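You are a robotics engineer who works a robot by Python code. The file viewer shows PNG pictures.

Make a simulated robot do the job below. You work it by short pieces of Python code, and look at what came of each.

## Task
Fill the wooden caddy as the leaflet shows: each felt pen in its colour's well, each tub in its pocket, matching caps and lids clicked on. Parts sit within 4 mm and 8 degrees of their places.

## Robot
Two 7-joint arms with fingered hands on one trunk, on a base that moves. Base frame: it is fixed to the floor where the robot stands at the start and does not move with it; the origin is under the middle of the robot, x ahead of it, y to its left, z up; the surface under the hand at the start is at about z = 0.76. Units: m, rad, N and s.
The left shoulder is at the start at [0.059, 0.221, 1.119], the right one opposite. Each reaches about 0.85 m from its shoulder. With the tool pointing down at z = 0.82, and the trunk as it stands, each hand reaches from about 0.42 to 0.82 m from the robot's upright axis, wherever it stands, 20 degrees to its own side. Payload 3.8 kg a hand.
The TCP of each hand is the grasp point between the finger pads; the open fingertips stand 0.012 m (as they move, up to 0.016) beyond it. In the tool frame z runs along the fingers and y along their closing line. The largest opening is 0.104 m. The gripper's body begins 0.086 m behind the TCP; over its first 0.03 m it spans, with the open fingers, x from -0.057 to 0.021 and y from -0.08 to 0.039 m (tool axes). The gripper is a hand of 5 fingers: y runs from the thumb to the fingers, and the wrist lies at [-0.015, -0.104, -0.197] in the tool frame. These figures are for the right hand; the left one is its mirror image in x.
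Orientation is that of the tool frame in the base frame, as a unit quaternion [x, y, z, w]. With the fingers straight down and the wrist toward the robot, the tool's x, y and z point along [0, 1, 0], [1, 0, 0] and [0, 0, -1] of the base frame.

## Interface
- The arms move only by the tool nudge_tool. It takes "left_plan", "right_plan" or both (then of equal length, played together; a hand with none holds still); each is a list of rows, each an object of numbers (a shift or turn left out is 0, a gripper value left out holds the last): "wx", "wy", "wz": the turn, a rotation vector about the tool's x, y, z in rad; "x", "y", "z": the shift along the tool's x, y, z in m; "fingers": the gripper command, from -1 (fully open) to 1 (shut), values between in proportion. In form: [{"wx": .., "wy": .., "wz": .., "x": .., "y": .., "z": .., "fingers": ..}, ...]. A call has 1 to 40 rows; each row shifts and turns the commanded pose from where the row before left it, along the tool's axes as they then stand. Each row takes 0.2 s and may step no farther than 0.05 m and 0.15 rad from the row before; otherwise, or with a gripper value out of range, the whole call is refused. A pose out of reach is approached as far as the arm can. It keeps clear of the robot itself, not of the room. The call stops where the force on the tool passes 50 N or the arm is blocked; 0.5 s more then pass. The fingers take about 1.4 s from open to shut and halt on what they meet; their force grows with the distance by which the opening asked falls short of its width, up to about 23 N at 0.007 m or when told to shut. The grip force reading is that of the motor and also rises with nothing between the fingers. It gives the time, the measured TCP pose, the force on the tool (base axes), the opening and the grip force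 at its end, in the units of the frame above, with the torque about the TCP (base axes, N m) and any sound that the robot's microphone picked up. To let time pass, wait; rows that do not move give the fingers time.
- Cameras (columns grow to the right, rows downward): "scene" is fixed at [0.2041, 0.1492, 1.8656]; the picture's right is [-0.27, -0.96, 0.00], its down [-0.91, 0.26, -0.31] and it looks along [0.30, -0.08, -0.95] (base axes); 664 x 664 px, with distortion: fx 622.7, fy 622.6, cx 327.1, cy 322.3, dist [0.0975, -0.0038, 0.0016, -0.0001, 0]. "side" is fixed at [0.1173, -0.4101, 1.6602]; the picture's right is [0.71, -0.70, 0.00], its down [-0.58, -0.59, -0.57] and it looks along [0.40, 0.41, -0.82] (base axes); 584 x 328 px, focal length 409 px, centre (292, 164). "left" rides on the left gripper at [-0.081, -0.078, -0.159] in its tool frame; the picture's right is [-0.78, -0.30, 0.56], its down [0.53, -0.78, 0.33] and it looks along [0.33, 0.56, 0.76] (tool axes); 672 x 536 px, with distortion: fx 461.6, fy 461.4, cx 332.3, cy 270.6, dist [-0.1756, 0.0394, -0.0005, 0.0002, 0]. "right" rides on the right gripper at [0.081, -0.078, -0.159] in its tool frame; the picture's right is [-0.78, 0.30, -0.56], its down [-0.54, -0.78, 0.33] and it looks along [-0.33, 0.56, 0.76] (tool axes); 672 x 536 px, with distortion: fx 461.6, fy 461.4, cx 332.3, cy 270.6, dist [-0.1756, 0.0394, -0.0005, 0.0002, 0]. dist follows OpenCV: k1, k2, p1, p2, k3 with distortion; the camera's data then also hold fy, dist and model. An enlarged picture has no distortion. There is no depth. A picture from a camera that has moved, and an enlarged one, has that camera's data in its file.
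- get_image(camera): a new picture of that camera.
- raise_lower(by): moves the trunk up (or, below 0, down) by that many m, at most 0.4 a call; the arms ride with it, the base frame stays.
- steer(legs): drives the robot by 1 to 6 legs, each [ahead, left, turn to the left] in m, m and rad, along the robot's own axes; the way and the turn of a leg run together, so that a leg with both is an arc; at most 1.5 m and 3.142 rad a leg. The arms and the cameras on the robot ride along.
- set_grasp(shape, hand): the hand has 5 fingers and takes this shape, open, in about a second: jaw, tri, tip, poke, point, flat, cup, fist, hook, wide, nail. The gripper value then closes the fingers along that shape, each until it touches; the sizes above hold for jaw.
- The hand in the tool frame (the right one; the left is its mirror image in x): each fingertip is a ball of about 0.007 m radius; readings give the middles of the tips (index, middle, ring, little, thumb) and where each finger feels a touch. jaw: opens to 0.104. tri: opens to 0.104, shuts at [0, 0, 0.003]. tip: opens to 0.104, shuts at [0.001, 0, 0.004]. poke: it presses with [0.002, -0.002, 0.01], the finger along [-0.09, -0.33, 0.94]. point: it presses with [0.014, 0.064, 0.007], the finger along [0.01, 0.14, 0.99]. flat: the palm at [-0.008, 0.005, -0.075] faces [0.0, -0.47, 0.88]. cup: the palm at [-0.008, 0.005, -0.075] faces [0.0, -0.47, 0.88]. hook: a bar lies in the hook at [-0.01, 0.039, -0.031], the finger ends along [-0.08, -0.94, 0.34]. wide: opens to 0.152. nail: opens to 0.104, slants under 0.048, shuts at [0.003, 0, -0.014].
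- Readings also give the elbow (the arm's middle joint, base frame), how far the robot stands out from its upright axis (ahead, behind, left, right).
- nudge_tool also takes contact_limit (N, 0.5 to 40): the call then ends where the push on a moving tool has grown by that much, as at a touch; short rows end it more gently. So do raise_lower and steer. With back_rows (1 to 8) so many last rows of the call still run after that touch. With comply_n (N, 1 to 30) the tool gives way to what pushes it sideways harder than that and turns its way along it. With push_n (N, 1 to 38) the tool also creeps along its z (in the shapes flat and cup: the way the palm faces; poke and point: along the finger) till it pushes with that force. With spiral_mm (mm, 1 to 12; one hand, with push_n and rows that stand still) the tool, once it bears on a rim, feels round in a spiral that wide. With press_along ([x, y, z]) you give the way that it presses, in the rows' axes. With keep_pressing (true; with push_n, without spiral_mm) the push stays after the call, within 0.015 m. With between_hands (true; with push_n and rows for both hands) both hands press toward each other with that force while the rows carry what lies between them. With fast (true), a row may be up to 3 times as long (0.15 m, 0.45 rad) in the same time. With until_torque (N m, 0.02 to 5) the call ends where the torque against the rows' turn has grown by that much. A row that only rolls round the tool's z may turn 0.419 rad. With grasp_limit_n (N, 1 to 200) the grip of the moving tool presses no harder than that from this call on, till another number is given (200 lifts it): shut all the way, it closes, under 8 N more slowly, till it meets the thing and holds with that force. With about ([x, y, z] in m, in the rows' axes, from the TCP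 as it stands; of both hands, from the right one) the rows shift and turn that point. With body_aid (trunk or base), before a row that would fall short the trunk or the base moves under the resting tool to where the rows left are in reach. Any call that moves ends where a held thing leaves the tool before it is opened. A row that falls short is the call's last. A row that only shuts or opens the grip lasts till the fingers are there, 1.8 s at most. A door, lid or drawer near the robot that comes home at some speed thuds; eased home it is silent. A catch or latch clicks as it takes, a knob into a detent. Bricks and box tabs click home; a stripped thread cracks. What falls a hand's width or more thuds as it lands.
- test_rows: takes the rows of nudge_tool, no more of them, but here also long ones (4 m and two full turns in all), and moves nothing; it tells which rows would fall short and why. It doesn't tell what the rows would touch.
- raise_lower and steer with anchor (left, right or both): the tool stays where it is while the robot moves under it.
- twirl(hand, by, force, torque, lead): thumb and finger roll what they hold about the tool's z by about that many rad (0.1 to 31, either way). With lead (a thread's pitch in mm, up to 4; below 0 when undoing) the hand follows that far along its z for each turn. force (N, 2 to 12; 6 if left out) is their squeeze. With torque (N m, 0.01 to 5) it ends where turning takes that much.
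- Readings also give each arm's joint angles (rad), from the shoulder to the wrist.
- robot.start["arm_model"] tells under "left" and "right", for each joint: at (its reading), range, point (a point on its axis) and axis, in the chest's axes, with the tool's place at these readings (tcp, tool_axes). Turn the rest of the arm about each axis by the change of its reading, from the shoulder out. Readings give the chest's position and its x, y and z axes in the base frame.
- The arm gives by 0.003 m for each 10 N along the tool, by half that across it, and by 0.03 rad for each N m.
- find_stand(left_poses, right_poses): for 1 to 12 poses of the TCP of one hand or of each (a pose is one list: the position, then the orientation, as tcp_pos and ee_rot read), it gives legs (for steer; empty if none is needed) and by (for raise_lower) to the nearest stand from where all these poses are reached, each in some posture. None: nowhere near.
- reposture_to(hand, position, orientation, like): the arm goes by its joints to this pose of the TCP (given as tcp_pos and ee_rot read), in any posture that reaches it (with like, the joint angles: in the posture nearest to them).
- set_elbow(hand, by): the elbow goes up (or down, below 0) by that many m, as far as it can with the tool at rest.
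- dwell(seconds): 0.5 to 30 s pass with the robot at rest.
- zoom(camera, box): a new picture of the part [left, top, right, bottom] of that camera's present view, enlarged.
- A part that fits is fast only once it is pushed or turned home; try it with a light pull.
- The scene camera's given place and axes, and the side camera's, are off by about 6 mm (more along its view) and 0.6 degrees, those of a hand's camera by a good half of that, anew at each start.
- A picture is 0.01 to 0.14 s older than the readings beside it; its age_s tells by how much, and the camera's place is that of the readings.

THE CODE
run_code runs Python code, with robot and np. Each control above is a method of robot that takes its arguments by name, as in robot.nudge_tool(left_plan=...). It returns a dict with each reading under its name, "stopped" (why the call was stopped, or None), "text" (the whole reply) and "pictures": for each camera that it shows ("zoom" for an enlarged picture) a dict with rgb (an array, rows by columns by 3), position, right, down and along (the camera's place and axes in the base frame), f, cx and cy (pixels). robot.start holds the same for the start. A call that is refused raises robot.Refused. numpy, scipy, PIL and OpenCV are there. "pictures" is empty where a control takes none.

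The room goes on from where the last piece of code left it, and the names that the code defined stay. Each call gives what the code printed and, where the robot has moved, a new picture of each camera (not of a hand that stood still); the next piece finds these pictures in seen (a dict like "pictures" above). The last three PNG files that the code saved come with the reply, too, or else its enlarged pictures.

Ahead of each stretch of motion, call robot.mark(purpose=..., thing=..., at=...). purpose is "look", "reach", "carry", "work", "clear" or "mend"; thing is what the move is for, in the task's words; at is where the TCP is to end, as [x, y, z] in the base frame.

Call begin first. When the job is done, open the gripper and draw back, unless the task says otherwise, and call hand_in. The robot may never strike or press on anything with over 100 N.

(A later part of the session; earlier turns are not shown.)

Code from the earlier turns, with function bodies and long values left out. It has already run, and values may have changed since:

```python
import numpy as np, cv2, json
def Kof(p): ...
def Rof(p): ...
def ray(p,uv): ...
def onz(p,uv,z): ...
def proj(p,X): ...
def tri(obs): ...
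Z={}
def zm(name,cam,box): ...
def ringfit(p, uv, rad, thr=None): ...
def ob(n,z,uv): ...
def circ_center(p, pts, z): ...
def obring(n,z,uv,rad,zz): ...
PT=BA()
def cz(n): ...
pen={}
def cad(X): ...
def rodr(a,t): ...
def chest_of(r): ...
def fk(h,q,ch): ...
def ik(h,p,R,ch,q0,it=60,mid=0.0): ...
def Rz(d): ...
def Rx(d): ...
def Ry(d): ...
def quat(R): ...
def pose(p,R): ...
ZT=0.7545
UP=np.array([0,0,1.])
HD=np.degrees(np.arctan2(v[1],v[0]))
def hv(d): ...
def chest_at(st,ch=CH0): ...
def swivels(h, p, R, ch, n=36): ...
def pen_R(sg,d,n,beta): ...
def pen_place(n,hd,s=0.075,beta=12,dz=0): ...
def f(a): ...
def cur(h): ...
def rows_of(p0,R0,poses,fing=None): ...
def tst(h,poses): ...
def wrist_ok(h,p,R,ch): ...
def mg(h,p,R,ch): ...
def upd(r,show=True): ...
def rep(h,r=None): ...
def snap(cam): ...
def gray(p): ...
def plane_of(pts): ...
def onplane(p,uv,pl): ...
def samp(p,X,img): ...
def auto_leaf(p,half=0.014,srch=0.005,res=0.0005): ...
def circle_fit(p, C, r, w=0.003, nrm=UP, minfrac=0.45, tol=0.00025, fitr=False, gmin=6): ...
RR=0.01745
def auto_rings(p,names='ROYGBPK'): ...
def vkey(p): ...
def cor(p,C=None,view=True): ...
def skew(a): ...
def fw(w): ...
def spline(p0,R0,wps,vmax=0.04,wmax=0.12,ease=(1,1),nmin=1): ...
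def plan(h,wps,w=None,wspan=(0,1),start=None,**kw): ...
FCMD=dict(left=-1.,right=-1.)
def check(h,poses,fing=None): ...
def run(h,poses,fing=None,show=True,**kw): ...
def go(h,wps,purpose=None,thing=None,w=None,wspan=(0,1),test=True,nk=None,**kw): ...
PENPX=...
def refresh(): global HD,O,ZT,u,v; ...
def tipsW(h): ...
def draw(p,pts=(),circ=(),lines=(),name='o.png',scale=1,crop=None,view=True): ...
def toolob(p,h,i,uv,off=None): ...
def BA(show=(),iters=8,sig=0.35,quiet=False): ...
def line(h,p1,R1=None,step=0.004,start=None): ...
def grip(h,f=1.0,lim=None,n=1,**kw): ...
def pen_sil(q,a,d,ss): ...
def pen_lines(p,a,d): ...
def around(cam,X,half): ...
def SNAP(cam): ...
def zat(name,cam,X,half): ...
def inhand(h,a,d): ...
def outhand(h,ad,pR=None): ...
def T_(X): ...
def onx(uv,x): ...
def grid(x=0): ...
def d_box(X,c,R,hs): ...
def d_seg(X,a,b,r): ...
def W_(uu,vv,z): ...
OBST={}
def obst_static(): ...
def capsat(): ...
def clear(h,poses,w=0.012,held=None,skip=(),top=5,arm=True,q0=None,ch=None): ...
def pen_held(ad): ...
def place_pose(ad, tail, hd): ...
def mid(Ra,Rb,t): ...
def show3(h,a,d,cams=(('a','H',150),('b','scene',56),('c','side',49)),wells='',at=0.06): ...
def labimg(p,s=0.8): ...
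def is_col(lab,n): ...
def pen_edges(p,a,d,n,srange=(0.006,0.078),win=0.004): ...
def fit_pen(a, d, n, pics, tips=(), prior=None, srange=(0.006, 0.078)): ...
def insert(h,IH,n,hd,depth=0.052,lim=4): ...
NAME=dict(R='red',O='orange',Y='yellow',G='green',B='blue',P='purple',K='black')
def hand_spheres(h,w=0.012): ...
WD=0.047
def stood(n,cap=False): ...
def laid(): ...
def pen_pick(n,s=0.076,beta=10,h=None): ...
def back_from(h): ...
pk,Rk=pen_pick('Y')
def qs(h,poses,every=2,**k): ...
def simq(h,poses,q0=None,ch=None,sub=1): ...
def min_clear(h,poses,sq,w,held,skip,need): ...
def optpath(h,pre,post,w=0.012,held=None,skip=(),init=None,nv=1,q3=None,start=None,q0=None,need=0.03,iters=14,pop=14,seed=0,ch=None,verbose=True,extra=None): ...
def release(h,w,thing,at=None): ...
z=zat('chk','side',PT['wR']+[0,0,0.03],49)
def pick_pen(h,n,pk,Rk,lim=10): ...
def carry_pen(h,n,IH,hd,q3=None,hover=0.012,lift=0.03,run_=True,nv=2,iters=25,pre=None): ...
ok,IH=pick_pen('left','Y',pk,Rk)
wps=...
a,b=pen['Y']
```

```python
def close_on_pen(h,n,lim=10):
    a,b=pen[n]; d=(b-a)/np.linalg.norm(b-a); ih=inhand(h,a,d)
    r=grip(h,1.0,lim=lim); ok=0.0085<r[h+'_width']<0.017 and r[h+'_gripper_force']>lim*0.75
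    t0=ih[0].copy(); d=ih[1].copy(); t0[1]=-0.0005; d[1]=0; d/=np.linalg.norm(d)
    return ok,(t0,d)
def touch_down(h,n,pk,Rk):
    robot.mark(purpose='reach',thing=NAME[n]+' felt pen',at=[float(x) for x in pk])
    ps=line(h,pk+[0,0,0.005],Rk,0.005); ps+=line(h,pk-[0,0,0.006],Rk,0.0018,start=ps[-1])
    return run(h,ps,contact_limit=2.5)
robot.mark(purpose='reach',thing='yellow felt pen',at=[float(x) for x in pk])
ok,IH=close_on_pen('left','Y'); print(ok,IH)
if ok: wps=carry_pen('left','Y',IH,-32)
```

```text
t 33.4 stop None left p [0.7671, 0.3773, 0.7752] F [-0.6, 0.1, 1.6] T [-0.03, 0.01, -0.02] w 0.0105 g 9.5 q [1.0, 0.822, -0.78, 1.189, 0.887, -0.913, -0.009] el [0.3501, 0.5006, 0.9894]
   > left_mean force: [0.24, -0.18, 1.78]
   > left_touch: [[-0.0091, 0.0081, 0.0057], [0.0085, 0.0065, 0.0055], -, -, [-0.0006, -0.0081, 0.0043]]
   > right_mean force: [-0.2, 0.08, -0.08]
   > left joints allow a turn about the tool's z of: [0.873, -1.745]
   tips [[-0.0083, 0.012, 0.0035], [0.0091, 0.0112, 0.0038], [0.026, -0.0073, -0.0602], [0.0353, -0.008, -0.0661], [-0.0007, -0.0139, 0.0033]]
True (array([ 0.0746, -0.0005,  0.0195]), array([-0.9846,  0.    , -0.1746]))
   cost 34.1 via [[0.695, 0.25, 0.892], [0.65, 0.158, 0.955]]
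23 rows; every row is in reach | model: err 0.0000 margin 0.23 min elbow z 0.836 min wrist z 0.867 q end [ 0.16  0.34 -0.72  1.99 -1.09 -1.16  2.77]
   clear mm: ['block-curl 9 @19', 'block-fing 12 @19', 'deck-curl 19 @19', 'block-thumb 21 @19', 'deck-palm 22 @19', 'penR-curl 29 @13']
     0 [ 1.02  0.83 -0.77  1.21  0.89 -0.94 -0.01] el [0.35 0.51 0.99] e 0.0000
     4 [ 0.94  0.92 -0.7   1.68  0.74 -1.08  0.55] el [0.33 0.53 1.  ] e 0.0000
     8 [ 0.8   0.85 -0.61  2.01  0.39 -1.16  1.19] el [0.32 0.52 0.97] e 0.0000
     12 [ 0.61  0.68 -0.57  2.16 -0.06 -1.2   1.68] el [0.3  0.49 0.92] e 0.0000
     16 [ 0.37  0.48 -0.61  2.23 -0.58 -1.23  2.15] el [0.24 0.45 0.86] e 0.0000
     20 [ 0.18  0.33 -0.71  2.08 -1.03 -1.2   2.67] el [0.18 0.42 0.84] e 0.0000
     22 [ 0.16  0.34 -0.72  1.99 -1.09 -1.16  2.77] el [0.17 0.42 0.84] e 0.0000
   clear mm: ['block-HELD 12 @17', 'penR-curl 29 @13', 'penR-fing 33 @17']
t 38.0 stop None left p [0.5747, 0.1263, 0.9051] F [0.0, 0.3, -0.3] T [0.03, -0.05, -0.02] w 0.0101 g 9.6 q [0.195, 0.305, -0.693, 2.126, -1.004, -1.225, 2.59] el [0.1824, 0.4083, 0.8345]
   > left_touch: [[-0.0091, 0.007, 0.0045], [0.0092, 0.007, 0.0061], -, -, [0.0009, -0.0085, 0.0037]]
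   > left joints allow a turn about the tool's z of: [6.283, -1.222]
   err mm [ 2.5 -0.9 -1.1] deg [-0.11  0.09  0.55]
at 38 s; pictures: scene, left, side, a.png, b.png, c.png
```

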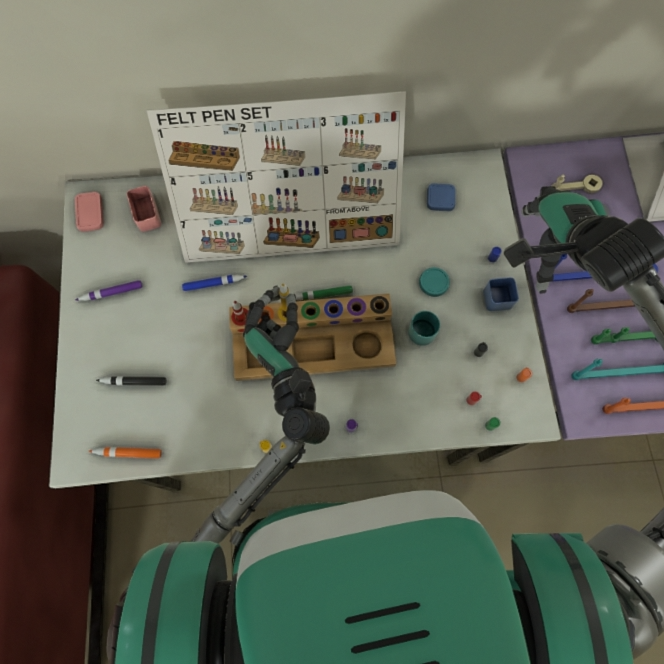

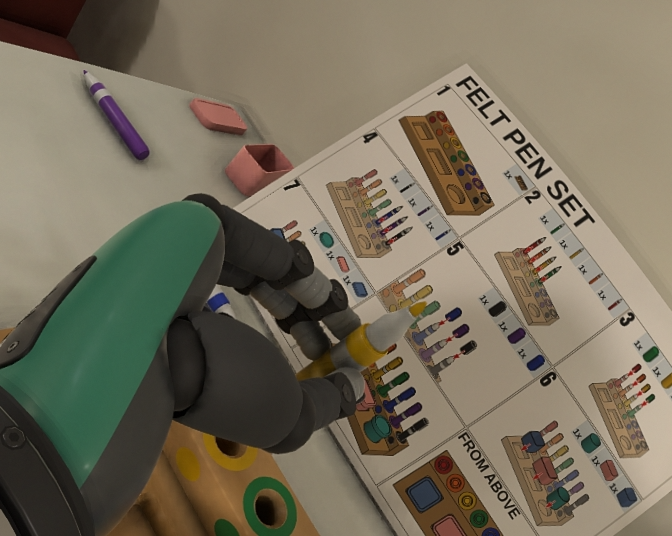

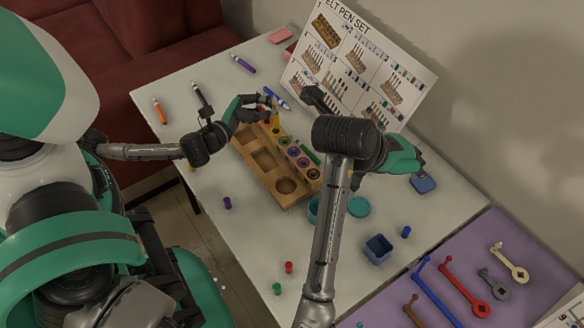

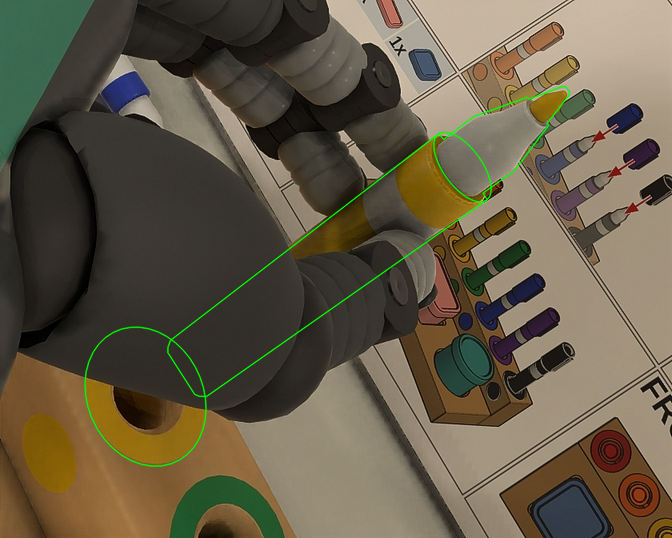

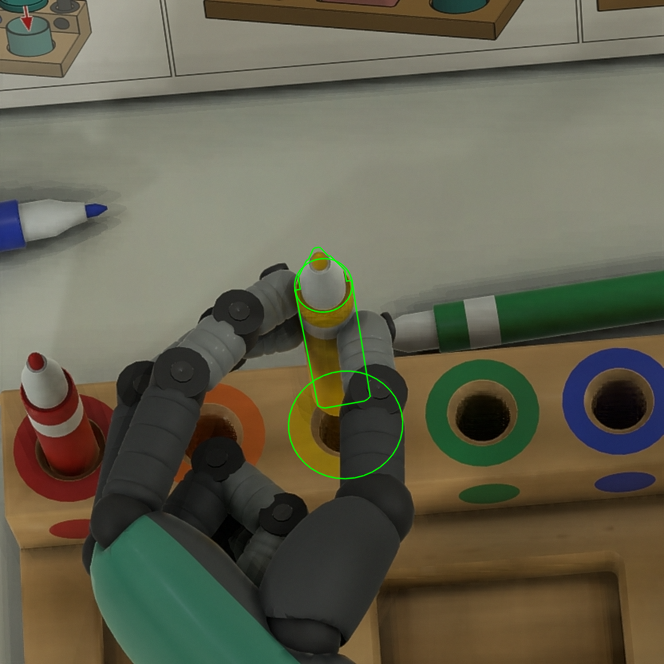

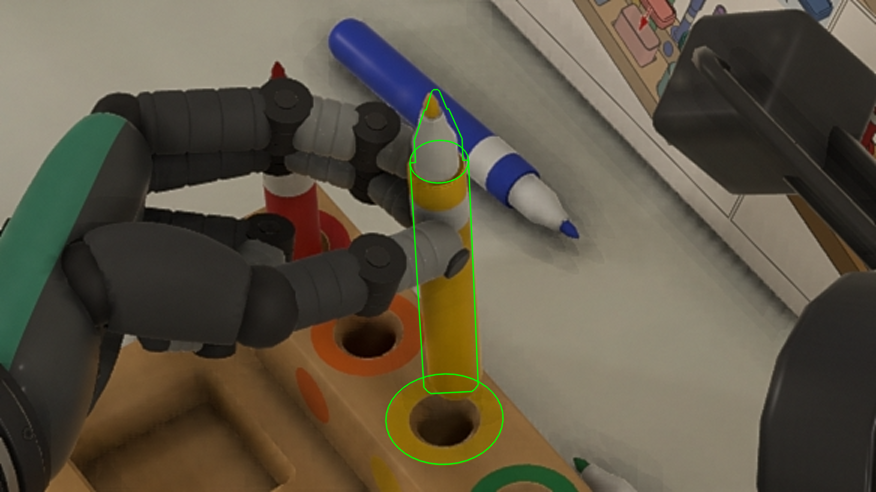

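```python
def yprior(h):
    p,R=cur(h)
    return lambda aa,dd: [((R.T@(aa+dd*0.075-p))[1]+0.0005)/0.001,(R.T@dd)[1]/0.02]
a,d=outhand('left',IH)
a,d=fit_pen(a,d,'Y',[Z['h_b'],Z['h_c']],[(Z['h_a'],(566,90)),(Z['h_b'],(318.5,254)),(Z['h_c'],(431/1.5,92/1.5))],prior=yprior('left'))
print('tail-well mm',(a-PT['wY'])*1000,'axis',d,'in hand',inhand('left',a,d)); IH=inhand('left',a,d)
r=insert('left',IH,'Y',-32)
show3('left',*outhand('left',IH),cams=(('c','side',49),),wells='Y')
```

```text
pen fit: lines [0, 13] max res 0.8 shift mm [-0.4 -0.3  0.2  2.4  0.9]
tail-well mm [ 3.7941 -1.5679 11.0552] axis [-0.0235  0.0061  0.9997] in hand (array([ 0.0741, -0.0003,  0.0209]), array([-0.9802, -0.0094, -0.1977]))
t 41.6 stop stopped in row 14 (left hand): the force on the tool changed by as much as was asked; the commanded pose now lies on the row's line, as far along as the tool got left p [0.5709, 0.1269, 0.8484] F [0.2, 0.5, 1.4] T [0.01, 0.06, 0.02] w 0.0102 g 10.1 q [0.15, 0.326, -0.712, 2.007, -1.068, -1.161, 2.74] el [0.1705, 0.416, 0.8352]
   > left_touch: [[-0.0092, 0.0064, 0.0043], [0.0073, 0.0057, 0.0052], -, -, [-0.0015, -0.0081, 0.0036]]
   > left joints allow a turn about the tool's z of: [6.283, -1.571]
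   > stopped in row 14 (left hand): the force on the tool changed by as much as was asked; the commanded pose now lies on the row's line, as far along as the tool got
   err mm [-1.8 -0.5  6.2] deg [-0.07 -0.15 -0.06]
   tail rel. well mm [ -1.6  -0.6 -45.8]
at 42 s; pictures: scene, left, side, c.png
```

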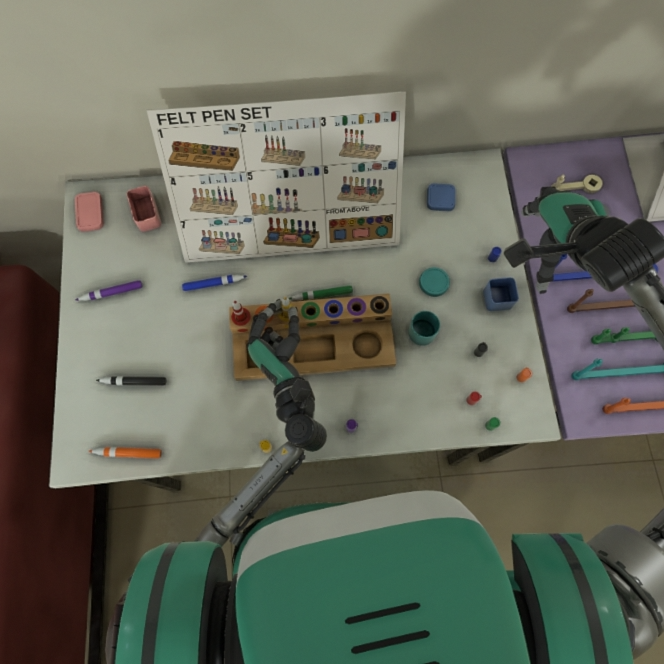

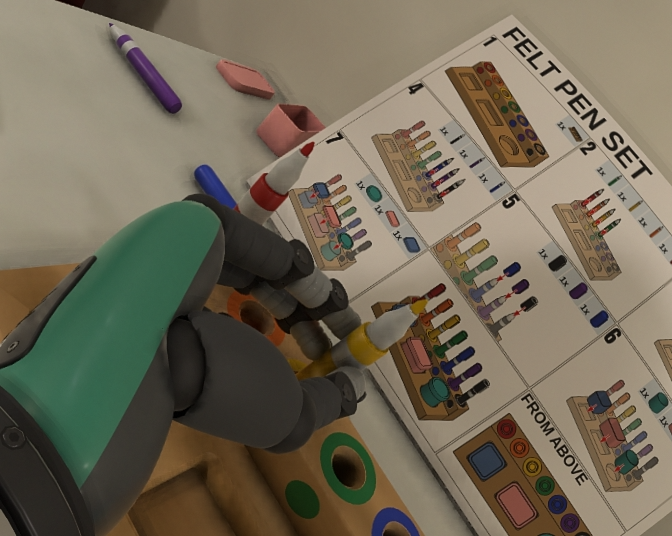

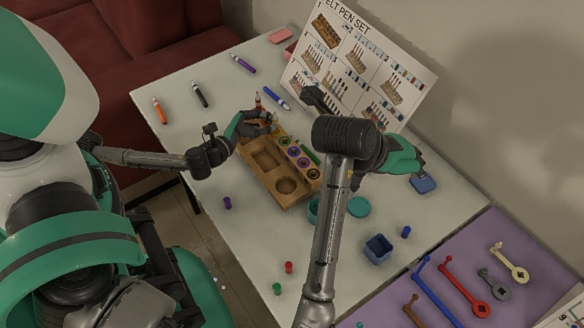

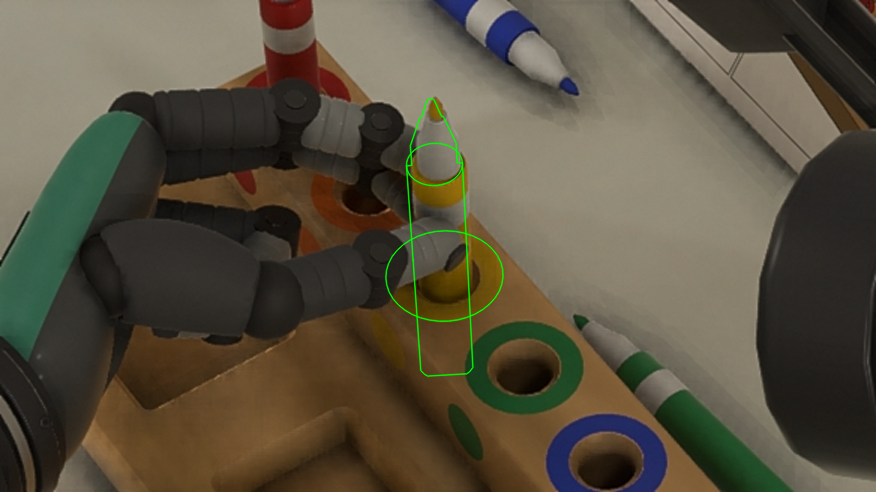

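```python
stood('Y')
zm('S_or','scene',[70,395,190,515]); PENPX['O']=('S_or',None,None)
def refine_flat(n,pics,tips=()):
    a,b=pen[n]; d=(b-a)/np.linalg.norm(b-a)
    a,d=fit_pen(a,d,n,pics,tips,prior=lambda aa,dd:[(aa[2]-ZT-0.008)/0.0002,dd[2]/0.001]); pen[n]=(a,a+d*0.125); return pen[n]
PENPX['O']=('S_pens2',(410,490),(93,475))
print(pen['O']); print(refine_flat('O',[Z['S_or']],[(Z['S_pens2'],(93,475))])); laid()
p0,R0,hh=back_from('left'); pk,Rk=pen_pick('O',s=0.081,beta=12); print(pk)
wps=optpath('left',[(p0-hh*0.03+[0,0,0.015],R0)],[(pk+[0,0,0.045],Rk),(pk+[0,0,0.02],Rk)],w=0.03,q3=-0.6,nv=2,iters=25)
poses,_=plan('left',wps); check('left',poses); clear('left',poses,w=0.03,top=8); qs('left',poses)
qe=simq('left',poses)[-1][0]
IHp=(Rk.T@(pen['O'][0]-pk),Rk.T@(pen['O'][1]-pen['O'][0])/0.125)
pp,Rp=place_pose(IHp,PT['wO']+[0,0,0.012],HD); pi,_=place_pose(IHp,PT['wO']-[0,0,WD],HD)
w2=optpath('left',[(pk+[0,0,0.03],Rk)],[(pp+[0,0,0.012],Rp),(pp,Rp),(pi,Rp)],held=pen_held(IHp),nv=2,iters=25,start=(pk,Rk),q0=qe,skip=('penO',))
ps,_=spline(pk,Rk,w2); clear('left',ps[3:],q0=qe,top=8,w=0.02); qs('left',ps,q0=qe)
```

```text
(array([0.3966, 0.3945, 0.7683]), array([0.4338, 0.5138, 0.7683]))
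   pen fit: lines [24] max res 0.2 shift mm [ 0.1 -0.   0.  -0.   0. ]
(array([0.3967, 0.3945, 0.7683]), array([0.4339, 0.5138, 0.7683]))
[0.4212 0.4731 0.7746]
   cost 50.5 via [[0.515, 0.148, 0.862], [0.53, 0.352, 0.821]]
24 rows; every row is in reach | model: err 0.0001 margin 0.07 min elbow z 0.837 min wrist z 0.879 q end [ 0.21  2.25 -1.07  2.26  1.3   0.27  0.61]
   clear mm: ['penY-fing 9 @0', 'penY-thumb 10 @0', 'penO-fing 13 @23', 'penO-thumb 14 @23', 'table-fing 19 @23', 'block-fing 19 @0', 'table-thumb 20 @23', 'block-curl 23 @0']
     0 [ 0.12  0.35 -0.71  2.06 -1.07 -1.18  2.72] el [0.16 0.42 0.84] e 0.0000
     2 [ 0.05  0.43 -0.74  2.18 -1.12 -1.21  2.63] el [0.15 0.45 0.85] e 0.0000
     4 [ 0.06  0.51 -0.78  2.21 -1.14 -1.2   2.46] el [0.16 0.47 0.85] e 0.0000
     6 [ 0.07  0.6  -0.8   2.24 -1.11 -1.17  2.28] el [0.17 0.49 0.87] e 0.0000
     8 [ 0.1   0.73 -0.76  2.32 -0.92 -1.1   2.07] el [0.18 0.52 0.89] e 0.0000
     10 [ 0.13  0.93 -0.66  2.42 -0.51 -1.07  1.88] el [0.2  0.56 0.93] e 0.0000
     12 [ 0.19  1.16 -0.56  2.44 -0.05 -1.01  1.75] el [0.22 0.6  0.99] e 0.0000
     14 [ 0.27  1.38 -0.51  2.39  0.41 -0.89  1.56] el [0.23 0.62 1.05] e 0.0000
     16 [ 0.33  1.56 -0.5   2.25  0.92 -0.77  1.17] el [0.23 0.63 1.11] e 0.0000
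     18 [ 0.26  1.94 -0.63  2.2   1.25 -0.34  0.9 ] el [0.22 0.62 1.21] e 0.0000
     20 [ 0.17  2.28 -0.87  2.28  1.34  0.14  0.76] el [0.21 0.57 1.29] e 0.0000
     22 [ 0.19  2.29 -1.06  2.27  1.28  0.29  0.65] el [0.2  0.58 1.29] e 0.0000
     23 [ 0.21  2.25 -1.07  2.26  1.3   0.27  0.61] el [0.2  0.58 1.28] e 0.0000
   cost 47.2 via [[0.531, 0.319, 0.847], [0.525, 0.218, 0.911]]
   clear mm: ['penY-fing 5 @19', 'penR-thumb 7 @19', 'block-fing 18 @20', 'table-cam 19 @20', 'block-thumb 26 @20', 'penY-curl 26 @20', 'table-camarm 32 @20', 'penR-fing 36 @6']
     0 [ 0.22  2.22 -1.09  2.25  1.32  0.26  0.57] el [0.2  0.59 1.28] e 0.0000
     2 [ 0.6   2.15 -1.12  2.34  1.34 -0.1   0.43] el [0.15 0.61 1.25] e 0.0001
     4 [ 0.9   1.84 -1.16  2.34  0.96 -0.51  0.56] el [0.18 0.63 1.17] e 0.0000
     6 [ 0.93  1.58 -1.04  2.32  0.92 -0.74  0.4 ] el [0.23 0.63 1.11] e 0.0000
     8 [ 1.02  1.42 -0.96  2.31  1.12 -0.88  0.12] el [0.26 0.61 1.09] e 0.0000
     10 [ 1.09  1.29 -0.94  2.26  1.26 -0.96 -0.13] el [0.29 0.59 1.07] e 0.0000
     12 [ 1.08  1.27 -0.96  2.3   1.14 -0.87 -0.25] el [0.29 0.59 1.07] e 0.0000
     14 [ 1.03  1.29 -0.99  2.35  0.91 -0.75 -0.29] el [0.29 0.59 1.06] e 0.0000
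     16 [ 0.95  1.3  -1.01  2.38  0.6  -0.62 -0.27] el [0.28 0.6  1.06] e 0.0000
     18 [ 0.83  1.29 -0.99  2.36  0.22 -0.5  -0.2 ] el [0.27 0.6  1.05] e 0.0000
     20 [ 0.64  1.24 -0.89  2.31 -0.25 -0.39 -0.07] el [0.26 0.59 1.02] e 0.0000
     22 [ 0.42  1.11 -0.81  2.18 -0.55 -0.3   0.05] el [0.25 0.58 0.98] e 0.0000
     23 [ 0.38  1.09 -0.79  2.16 -0.59 -0.29  0.06] el [0.24 0.58 0.97] e 0.0000
at 42 s; pictures: scene, side, 127_zoom.png
```

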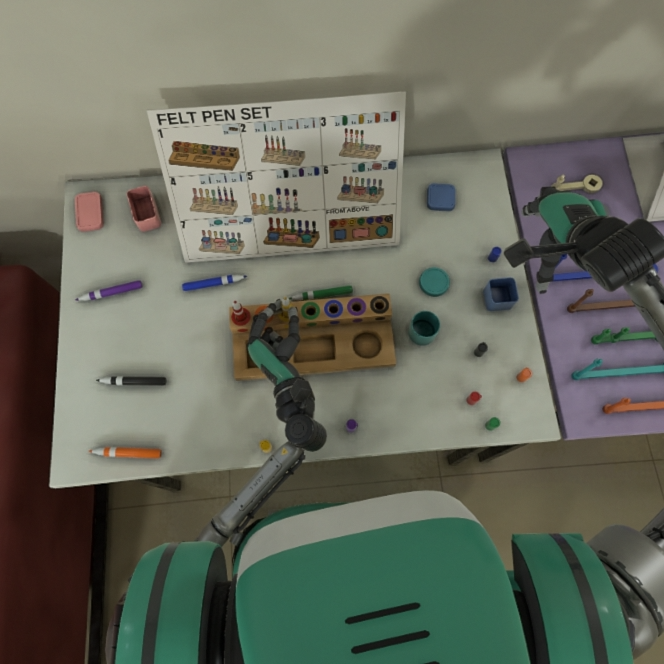

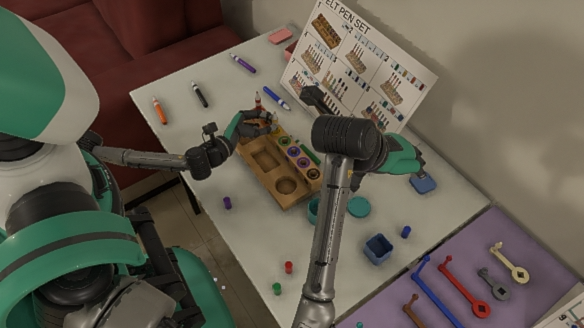

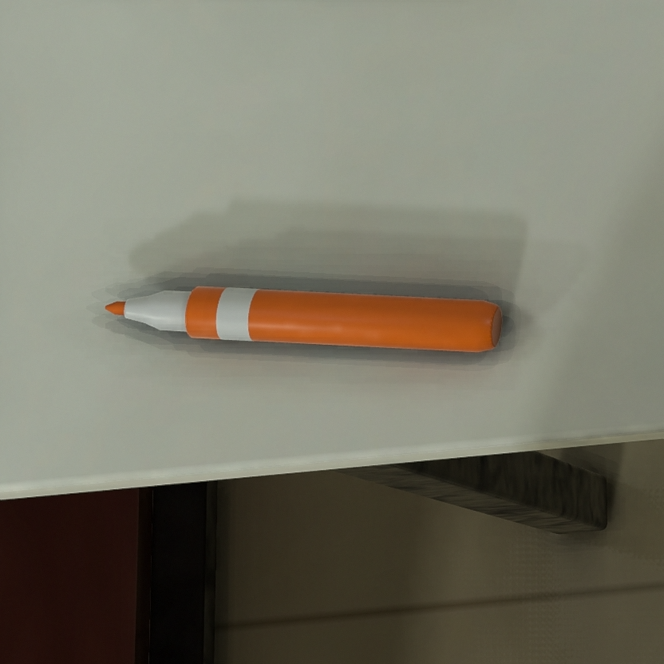

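```python
def elb(zmax=1.05,zmin=0.86,k=600):
    return lambda sq,poses: k*(max(0,sq[-1][3][3][2]-zmax)**2+max(0,zmin-sq[-1][3][3][2])**2)+k*0.1*sum(max(0,a[3][3][2]-zmax-0.04)**2 for a in sq)
init=[(np.array([0.56,0.17,0.90]),mid(R0,Rk,0.5)),(np.array([0.53,0.36,0.86]),mid(R0,Rk,0.95))]
wps=optpath('left',[(p0-hh*0.03+[0,0,0.015],R0)],[(pk+[0,0,0.045],Rk),(pk+[0,0,0.02],Rk)],w=0.03,init=init,iters=40,extra=elb(1.08))
poses,_=plan('left',wps); check('left',poses); clear('left',poses,w=0.03,top=8); qs('left',poses)
qe=simq('left',poses)[-1][0]
w2=optpath('left',[(pk+[0,0,0.03],Rk)],[(pp+[0,0,0.012],Rp),(pp,Rp),(pi,Rp)],held=pen_held(IHp),nv=2,iters=25,start=(pk,Rk),q0=qe,skip=('penO',))
ps,_=spline(pk,Rk,w2); clear('left',ps[3:],q0=qe,top=8,w=0.02); qs('left',ps,q0=qe)
```

```text
cost 38.1 via [[0.583, 0.132, 0.988], [0.523, 0.373, 0.857]]
23 rows; every row is in reach | model: err 0.0001 margin 0.18 min elbow z 0.837 min wrist z 0.878 q end [-0.53  0.42  0.84  2.26  1.2  -1.31 -0.29]
   clear mm: ['penY-fing 9 @0', 'penY-thumb 11 @0', 'penO-fing 13 @22', 'penO-thumb 14 @22', 'block-fing 18 @0', 'table-fing 19 @22', 'table-thumb 20 @22', 'block-curl 24 @0']
     0 [ 0.12  0.35 -0.71  2.06 -1.07 -1.18  2.73] el [0.16 0.42 0.84] e 0.0000
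     2 [ 0.15  0.37 -0.67  2.26 -0.88 -1.27  2.4 ] el [0.17 0.43 0.84] e 0.0000
     4 [ 0.33  0.34 -0.6   2.33 -0.57 -1.44  1.98] el [0.22 0.41 0.84] e 0.0000
     6 [ 0.52  0.3  -0.53  2.32 -0.32 -1.63  1.67] el [0.27 0.39 0.86] e 0.0000
     8 [ 0.64  0.32 -0.47  2.28 -0.1  -1.73  1.44] el [0.3  0.39 0.88] e 0.0000
     10 [ 0.58  0.43 -0.33  2.31  0.17 -1.7   1.22] el [0.29 0.43 0.88] e 0.0000
     12 [ 0.44  0.59 -0.13  2.32  0.47 -1.6   0.97] el [0.26 0.48 0.89] e 0.0000
     14 [ 0.21  0.73  0.12  2.29  0.75 -1.48  0.66] el [0.22 0.53 0.9 ] e 0.0000
     16 [-0.06  0.76  0.38  2.24  0.96 -1.39  0.33] el [0.17 0.56 0.91] e 0.0000
     18 [-0.32  0.64  0.67  2.27  1.1  -1.37  0.06] el [0.1  0.55 0.91] e 0.0000
     20 [-0.52  0.46  0.9   2.3   1.23 -1.37 -0.21] el [0.03 0.53 0.91] e 0.0000
     22 [-0.53  0.42  0.84  2.26  1.2  -1.31 -0.29] el [0.02 0.52 0.91] e 0.0000
   cost 35.4 via [[0.479, 0.372, 0.837], [0.522, 0.227, 0.934]]
   clear mm: ['penY-fing 5 @20', 'penR-thumb 7 @19', 'block-fing 18 @21', 'table-cam 19 @21', 'block-thumb 26 @21', 'penY-curl 26 @21', 'penO-thumb 30 @0', 'table-camarm 32 @21']
     0 [-0.54  0.41  0.83  2.25  1.19 -1.29 -0.3 ] el [0.02 0.51 0.91] e 0.0000
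     2 [-0.52  0.43  0.86  2.3   1.26 -1.3  -0.37] el [0.02 0.52 0.91] e 0.0000
     4 [-0.49  0.41  0.81  2.31  1.32 -1.23 -0.59] el [0.03 0.51 0.9 ] e 0.0000
     6 [-0.46  0.4   0.75  2.29  1.39 -1.17 -0.82] el [0.03 0.51 0.9 ] e 0.0000
     8 [-0.41  0.39  0.67  2.28  1.46 -1.12 -1.05] el [0.04 0.5  0.89] e 0.0000
     10 [-0.34  0.4   0.59  2.29  1.52 -1.1  -1.21] el [0.06 0.5  0.88] e 0.0000
     12 [-0.22  0.44  0.48  2.31  1.56 -1.09 -1.32] el [0.1  0.5  0.87] e 0.0000
     14 [-0.08  0.46  0.34  2.3   1.56 -1.05 -1.46] el [0.13 0.49 0.86] e 0.0000
     16 [-0.03  0.44  0.21  2.3   1.42 -0.95 -1.62] el [0.14 0.48 0.86] e 0.0000
     18 [-0.01  0.43  0.1   2.32  1.2  -0.85 -1.7 ] el [0.15 0.47 0.85] e 0.0000
     20 [ 0.01  0.4  -0.02  2.32  0.93 -0.77 -1.75] el [0.15 0.46 0.85] e 0.0000
     22 [-0.04  0.39 -0.1   2.23  0.85 -0.6  -1.89] el [0.13 0.46 0.85] e 0.0000
     24 [-0.07  0.42 -0.14  2.16  0.92 -0.49 -1.97] el [0.13 0.47 0.85] e 0.0000
at 42 s; pictures: scene, side
```

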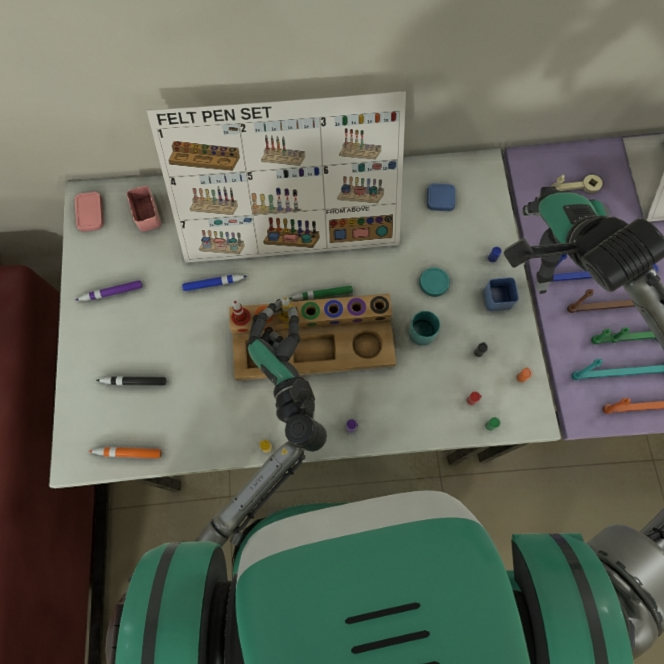

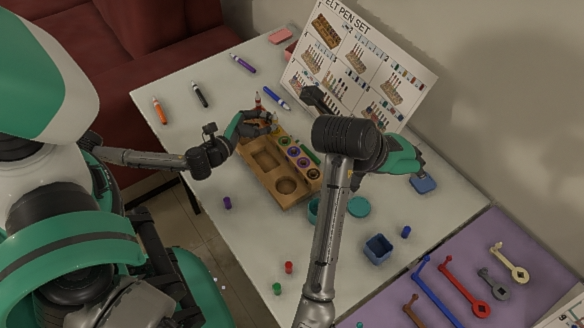

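```python
release('left',0.03,'yellow felt pen')
r=go('left',wps,'reach','orange felt pen',test=False)
a,b=pen['O']; show3('left',a,(b-a)/0.125,cams=(('a','H',150),))
def wellcheck(names,name='c.png',half=60,cam='side'):
    c=np.mean([PT['w'+n] for n in names],0); z=zat('chk',cam,c+[0,0,0.035],half); t=np.linspace(0,2*np.pi,40)
    draw(z,lines=sum([pen_lines(z,PT['w'+n]-[0,0,WD],UP)[:1]+[PT['w'+n]+RR*np.c_[np.cos(t),np.sin(t),0*t]] for n in names],[]),name=name,scale=1.5 if cam=='side' else 1)
wellcheck('RY')
```

```text
opened 0.0295 None None
t 48.9 stop None left p [0.4231, 0.4763, 0.794] F [0.4, 0.5, -0.2] T [-0.02, -0.01, -0.01] w 0.0292 g 0.1 q [-0.518, 0.415, 0.845, 2.246, 1.19, -1.325, -0.293] el [0.0257, 0.5133, 0.9083]
   > left joints allow a turn about the tool's z of: [3.142, -1.571]
   err mm [ 1.9  3.2 -0.6] deg [-0.01  0.4   0.09]
at 49 s; pictures: scene, left, side, a.png, c.png
```

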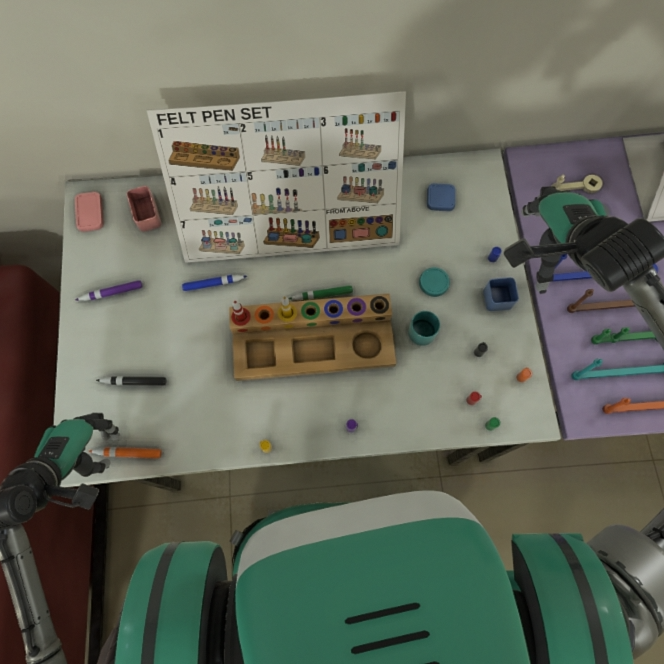

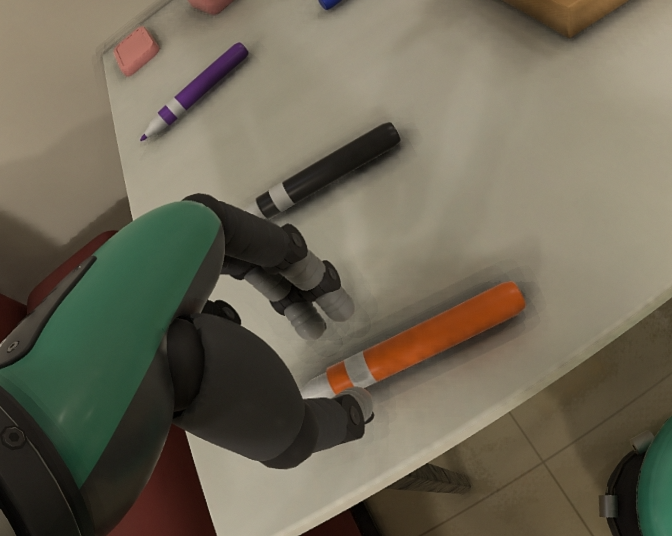

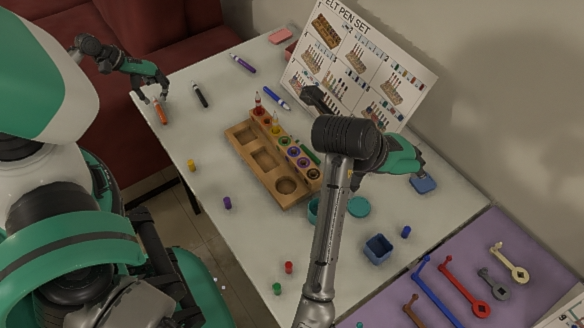

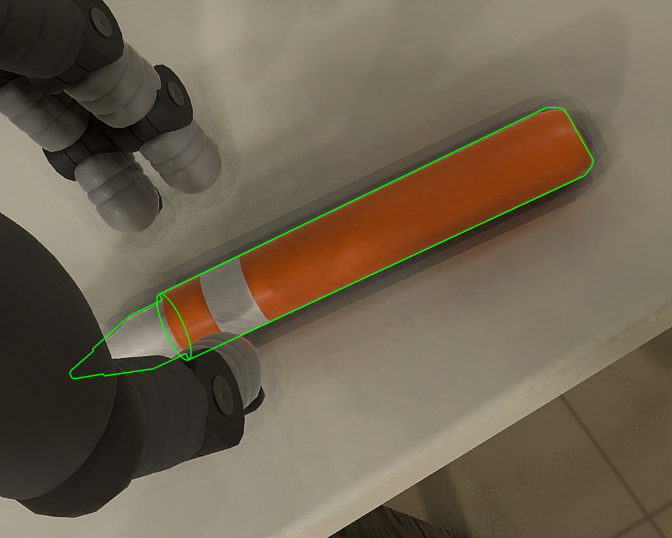

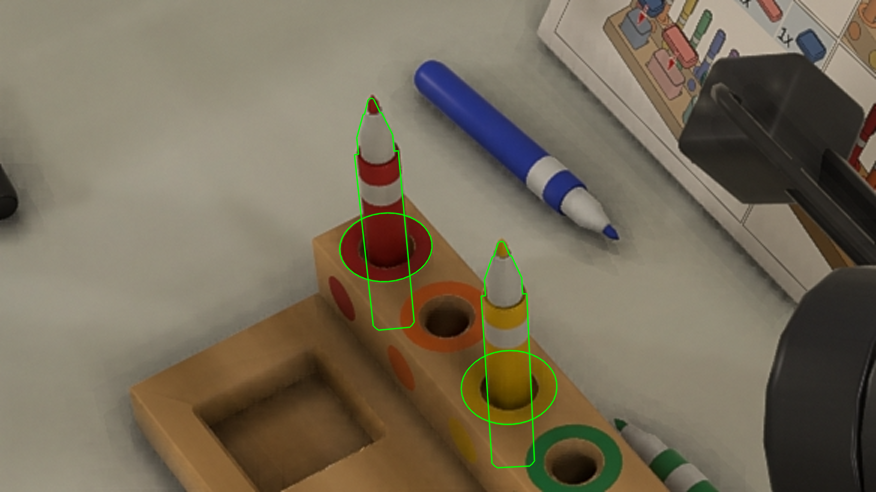

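```python
r=touch_down('left','O',pk,Rk)
ok,IH=close_on_pen('left','O'); print(ok,IH)
if ok: wps=carry_pen('left','O',IH,HD+2)
```

```text
t 51.4 stop stopped in row 10 (left hand): the force on the tool changed by as much as was asked; the commanded pose now lies on the row's line, as far along as the tool got left p [0.4207, 0.4713, 0.7745] F [0.3, 0.9, 1.6] T [0.03, -0.06, 0.06] w 0.0293 g 0.2 q [-0.527, 0.384, 0.805, 2.227, 1.169, -1.276, -0.34] el [0.0206, 0.5111, 0.9039]
   > left_touch: [-, [0.0121, 0.0204, 0.0111], -, -, -]
   > left joints allow a turn about the tool's z of: [3.142, -1.571]
   > stopped in row 10 (left hand): the force on the tool changed by as much as was asked; the commanded pose now lies on the row's line, as far along as the tool got
   err mm [-0.5 -1.8  5.9] deg [-0.12 -0.28 -0.32]
t 52.6 stop None left p [0.4211, 0.4718, 0.7739] F [0.9, -0.1, 1.2] T [0.0, 0.01, 0.0] w 0.0118 g 9.7 q [-0.529, 0.382, 0.806, 2.227, 1.171, -1.278, -0.34] el [0.0156, 0.5079, 0.9031]
   > left_mean force: [0.73, -0.21, 1.5]
   > left_touch: [[-0.0089, 0.0051, 0.0068], [0.0087, 0.0068, 0.005], -, -, [0.0005, -0.0089, 0.0041]]
   > right_mean force: [-0.03, -0.21, -0.2]
   > left joints allow a turn about the tool's z of: [3.142, -1.571]
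   tips [[-0.0087, 0.0113, 0.0043], [0.0078, 0.0114, 0.005], [0.0245, -0.0072, -0.0568], [0.0362, -0.008, -0.0641], [-0.001, -0.0145, 0.0023]]
True (array([-0.0774, -0.0005,  0.0229]), array([ 0.978 ,  0.    , -0.2084]))
   cost 36.0 via [[0.476, 0.36, 0.828], [0.515, 0.204, 0.919]]
24 rows; every row is in reach | model: err 0.0000 margin 0.18 min elbow z 0.843 min wrist z 0.907 q end [-0.07  0.4  -0.15  2.17  0.82 -0.47 -1.9 ]
   clear mm: ['penY-fing 7 @19', 'penR-thumb 11 @18', 'block-fing 16 @20', 'table-cam 18 @20', 'block-thumb 24 @20', 'penY-curl 25 @20']
     0 [-0.52  0.4   0.83  2.25  1.19 -1.3  -0.31] el [0.02 0.51 0.91] e 0.0000
     4 [-0.45  0.41  0.73  2.3   1.3  -1.21 -0.58] el [0.04 0.51 0.9 ] e 0.0000
     8 [-0.34  0.4   0.53  2.31  1.4  -1.09 -0.98] el [0.06 0.5  0.88] e 0.0000
     12 [-0.15  0.44  0.33  2.33  1.47 -1.03 -1.3 ] el [0.11 0.49 0.86] e 0.0000
     16 [-0.04  0.42  0.12  2.33  1.25 -0.87 -1.62] el [0.14 0.47 0.85] e 0.0000
     20 [ 0.01  0.35 -0.09  2.31  0.72 -0.71 -1.74] el [0.14 0.45 0.84] e 0.0000
     23 [-0.07  0.4  -0.15  2.17  0.82 -0.47 -1.9 ] el [0.13 0.46 0.85] e 0.0000
   clear mm: ['block-HELD 12 @19', 'penY-fing 13 @19', 'penR-thumb 20 @19']
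t 57.6 stop None left p [0.5774, 0.1642, 0.9087] F [0.4, 0.3, 0.1] T [-0.01, 0.02, 0.0] w 0.0107 g 9.8 q [-0.012, 0.347, -0.101, 2.292, 0.717, -0.665, -1.772] el [0.1399, 0.4452, 0.8446]
   > left_touch: [[-0.0084, 0.0058, 0.0061], [0.0092, 0.0062, 0.0035], -, -, [0.0007, -0.0088, 0.0033]]
   > left joints allow a turn about the tool's z of: [2.269, -2.618]
   err mm [-0.4 -1.  -1.2] deg [ 0.29 -0.08  0.13]
at 58 s; pictures: scene, left, side, a.png, b.png, c.png
```

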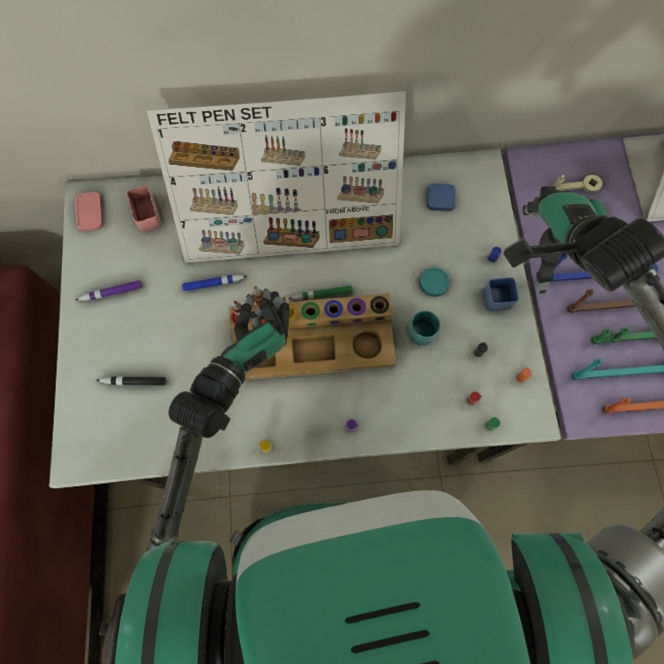

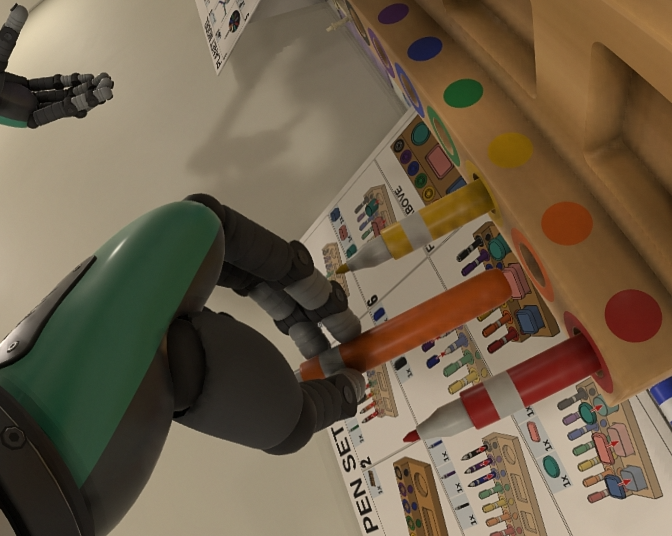

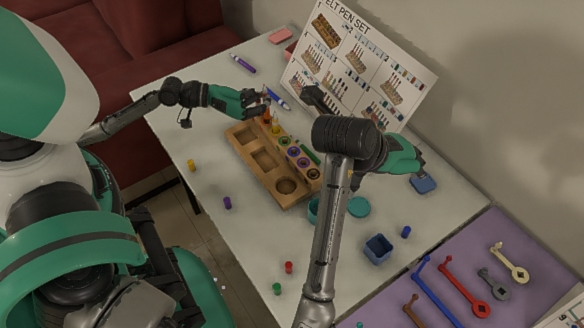

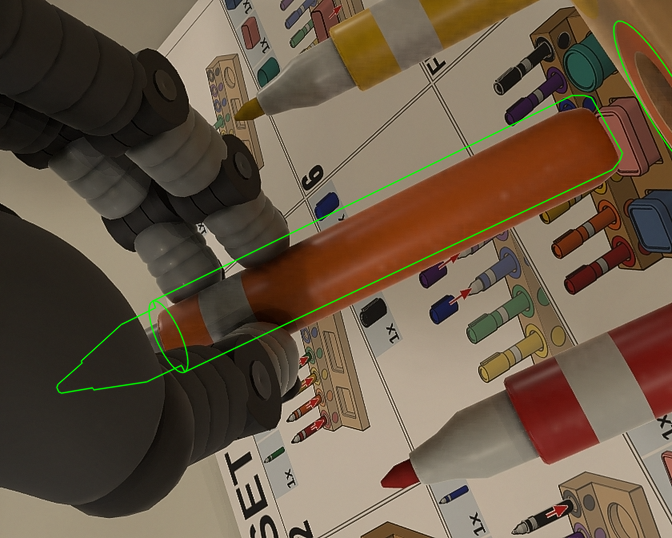

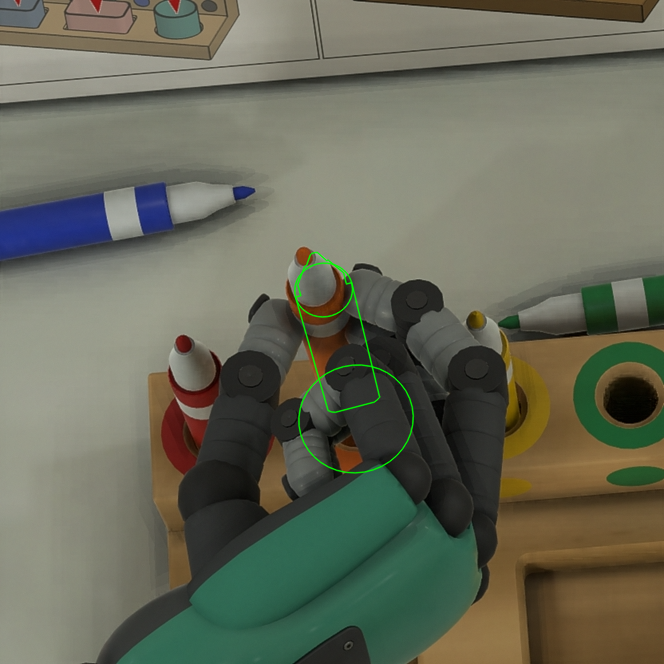

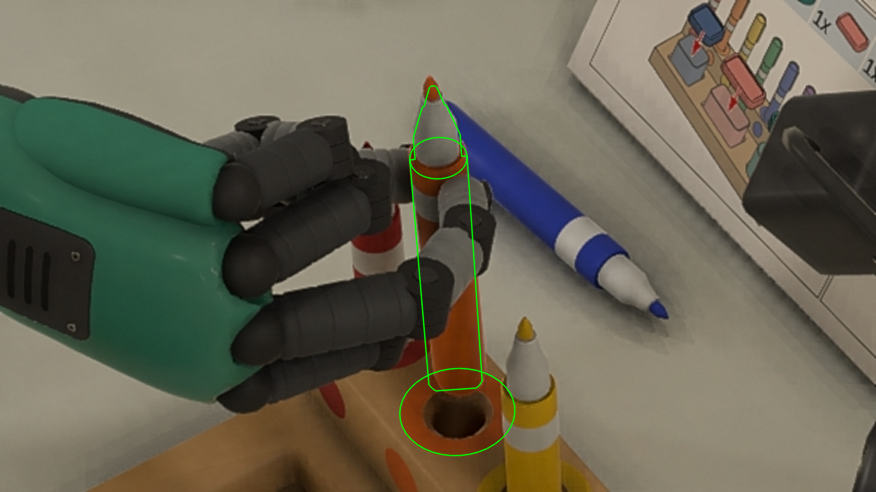

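```python
for k in seen: seen[k]['cam']=k
V6=dict(seen); print(auto_leaf(V6['left'])); BA(show=['wR','wK'],quiet=True); refresh(); obst_static()
a,d=outhand('left',IH)
a,d=fit_pen(a,d,'O',[Z['h_a'],Z['h_c']],[(Z['h_b'],(304,250)),(Z['h_c'],(430/1.5,77/1.5))],prior=lambda aa,dd:np.array(yprior('left')(aa,dd))*0.5)
print('tail-well mm',(a-PT['wO'])*1000,'axis',d,'in hand',inhand('left',a,d)); IH=inhand('left',a,d)
draw(Z['h_a'],lines=pen_lines(Z['h_a'],a,d),name='a.png'); draw(Z['h_c'],lines=pen_lines(Z['h_c'],a,d),name='c.png',scale=1.5)
for hd in (HD-4,HD-1,HD+2):
    ps=[place_pose(IH,PT['wO']+[0,0,z],hd) for z in np.linspace(0.004,-0.048,8)]; clear('left',ps,w=0.021,top=4)
```

```text
13
left [ 2.2 -1.4 -6. ] [ 0.13 -0.14  0.23] +- [0.5 0.5 0.8]
right [-0.3  0.1 -3.9] [-0.23 -0.2   0.28] +- [1.4 1.4 1.2]
n 278 median mm 0.1 bad [('tG', 'side', 1.7), ('lB', 'right', 1.6), ('tY', 'left', 1.5)] tool []
view corr max mm 0.8
wR [0.5907 0.2063 0.8172] [0.7 0.5 0.7]
wK [ 0.5493 -0.0422  0.8172] [0.8 0.7 0.7]
table z 0.7602 well top 0.8172 HD -9.47
   pen fit: lines [19, 5] max res 1.0 shift mm [ 1.8  1.7  0.5  1.3 -0.3]
tail-well mm [ 2.2914  0.4811 11.4389] axis [-0.0115  0.0042  0.9999] in hand (array([-0.0765, -0.0019,  0.0251]), array([ 0.9756, -0.0079, -0.2193]))
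   clear mm: ['penY-fing 5 @4', 'penR-thumb 8 @3', 'block-fing 14 @7', 'table-cam 19 @7']
   clear mm: ['penY-fing 4 @4', 'penR-thumb 9 @3', 'block-fing 14 @7', 'table-cam 19 @7']
   clear mm: ['penY-fing 3 @4', 'penR-thumb 10 @3', 'block-fing 14 @7', 'table-cam 19 @7']
at 58 s; pictures: a.png, c.png
```

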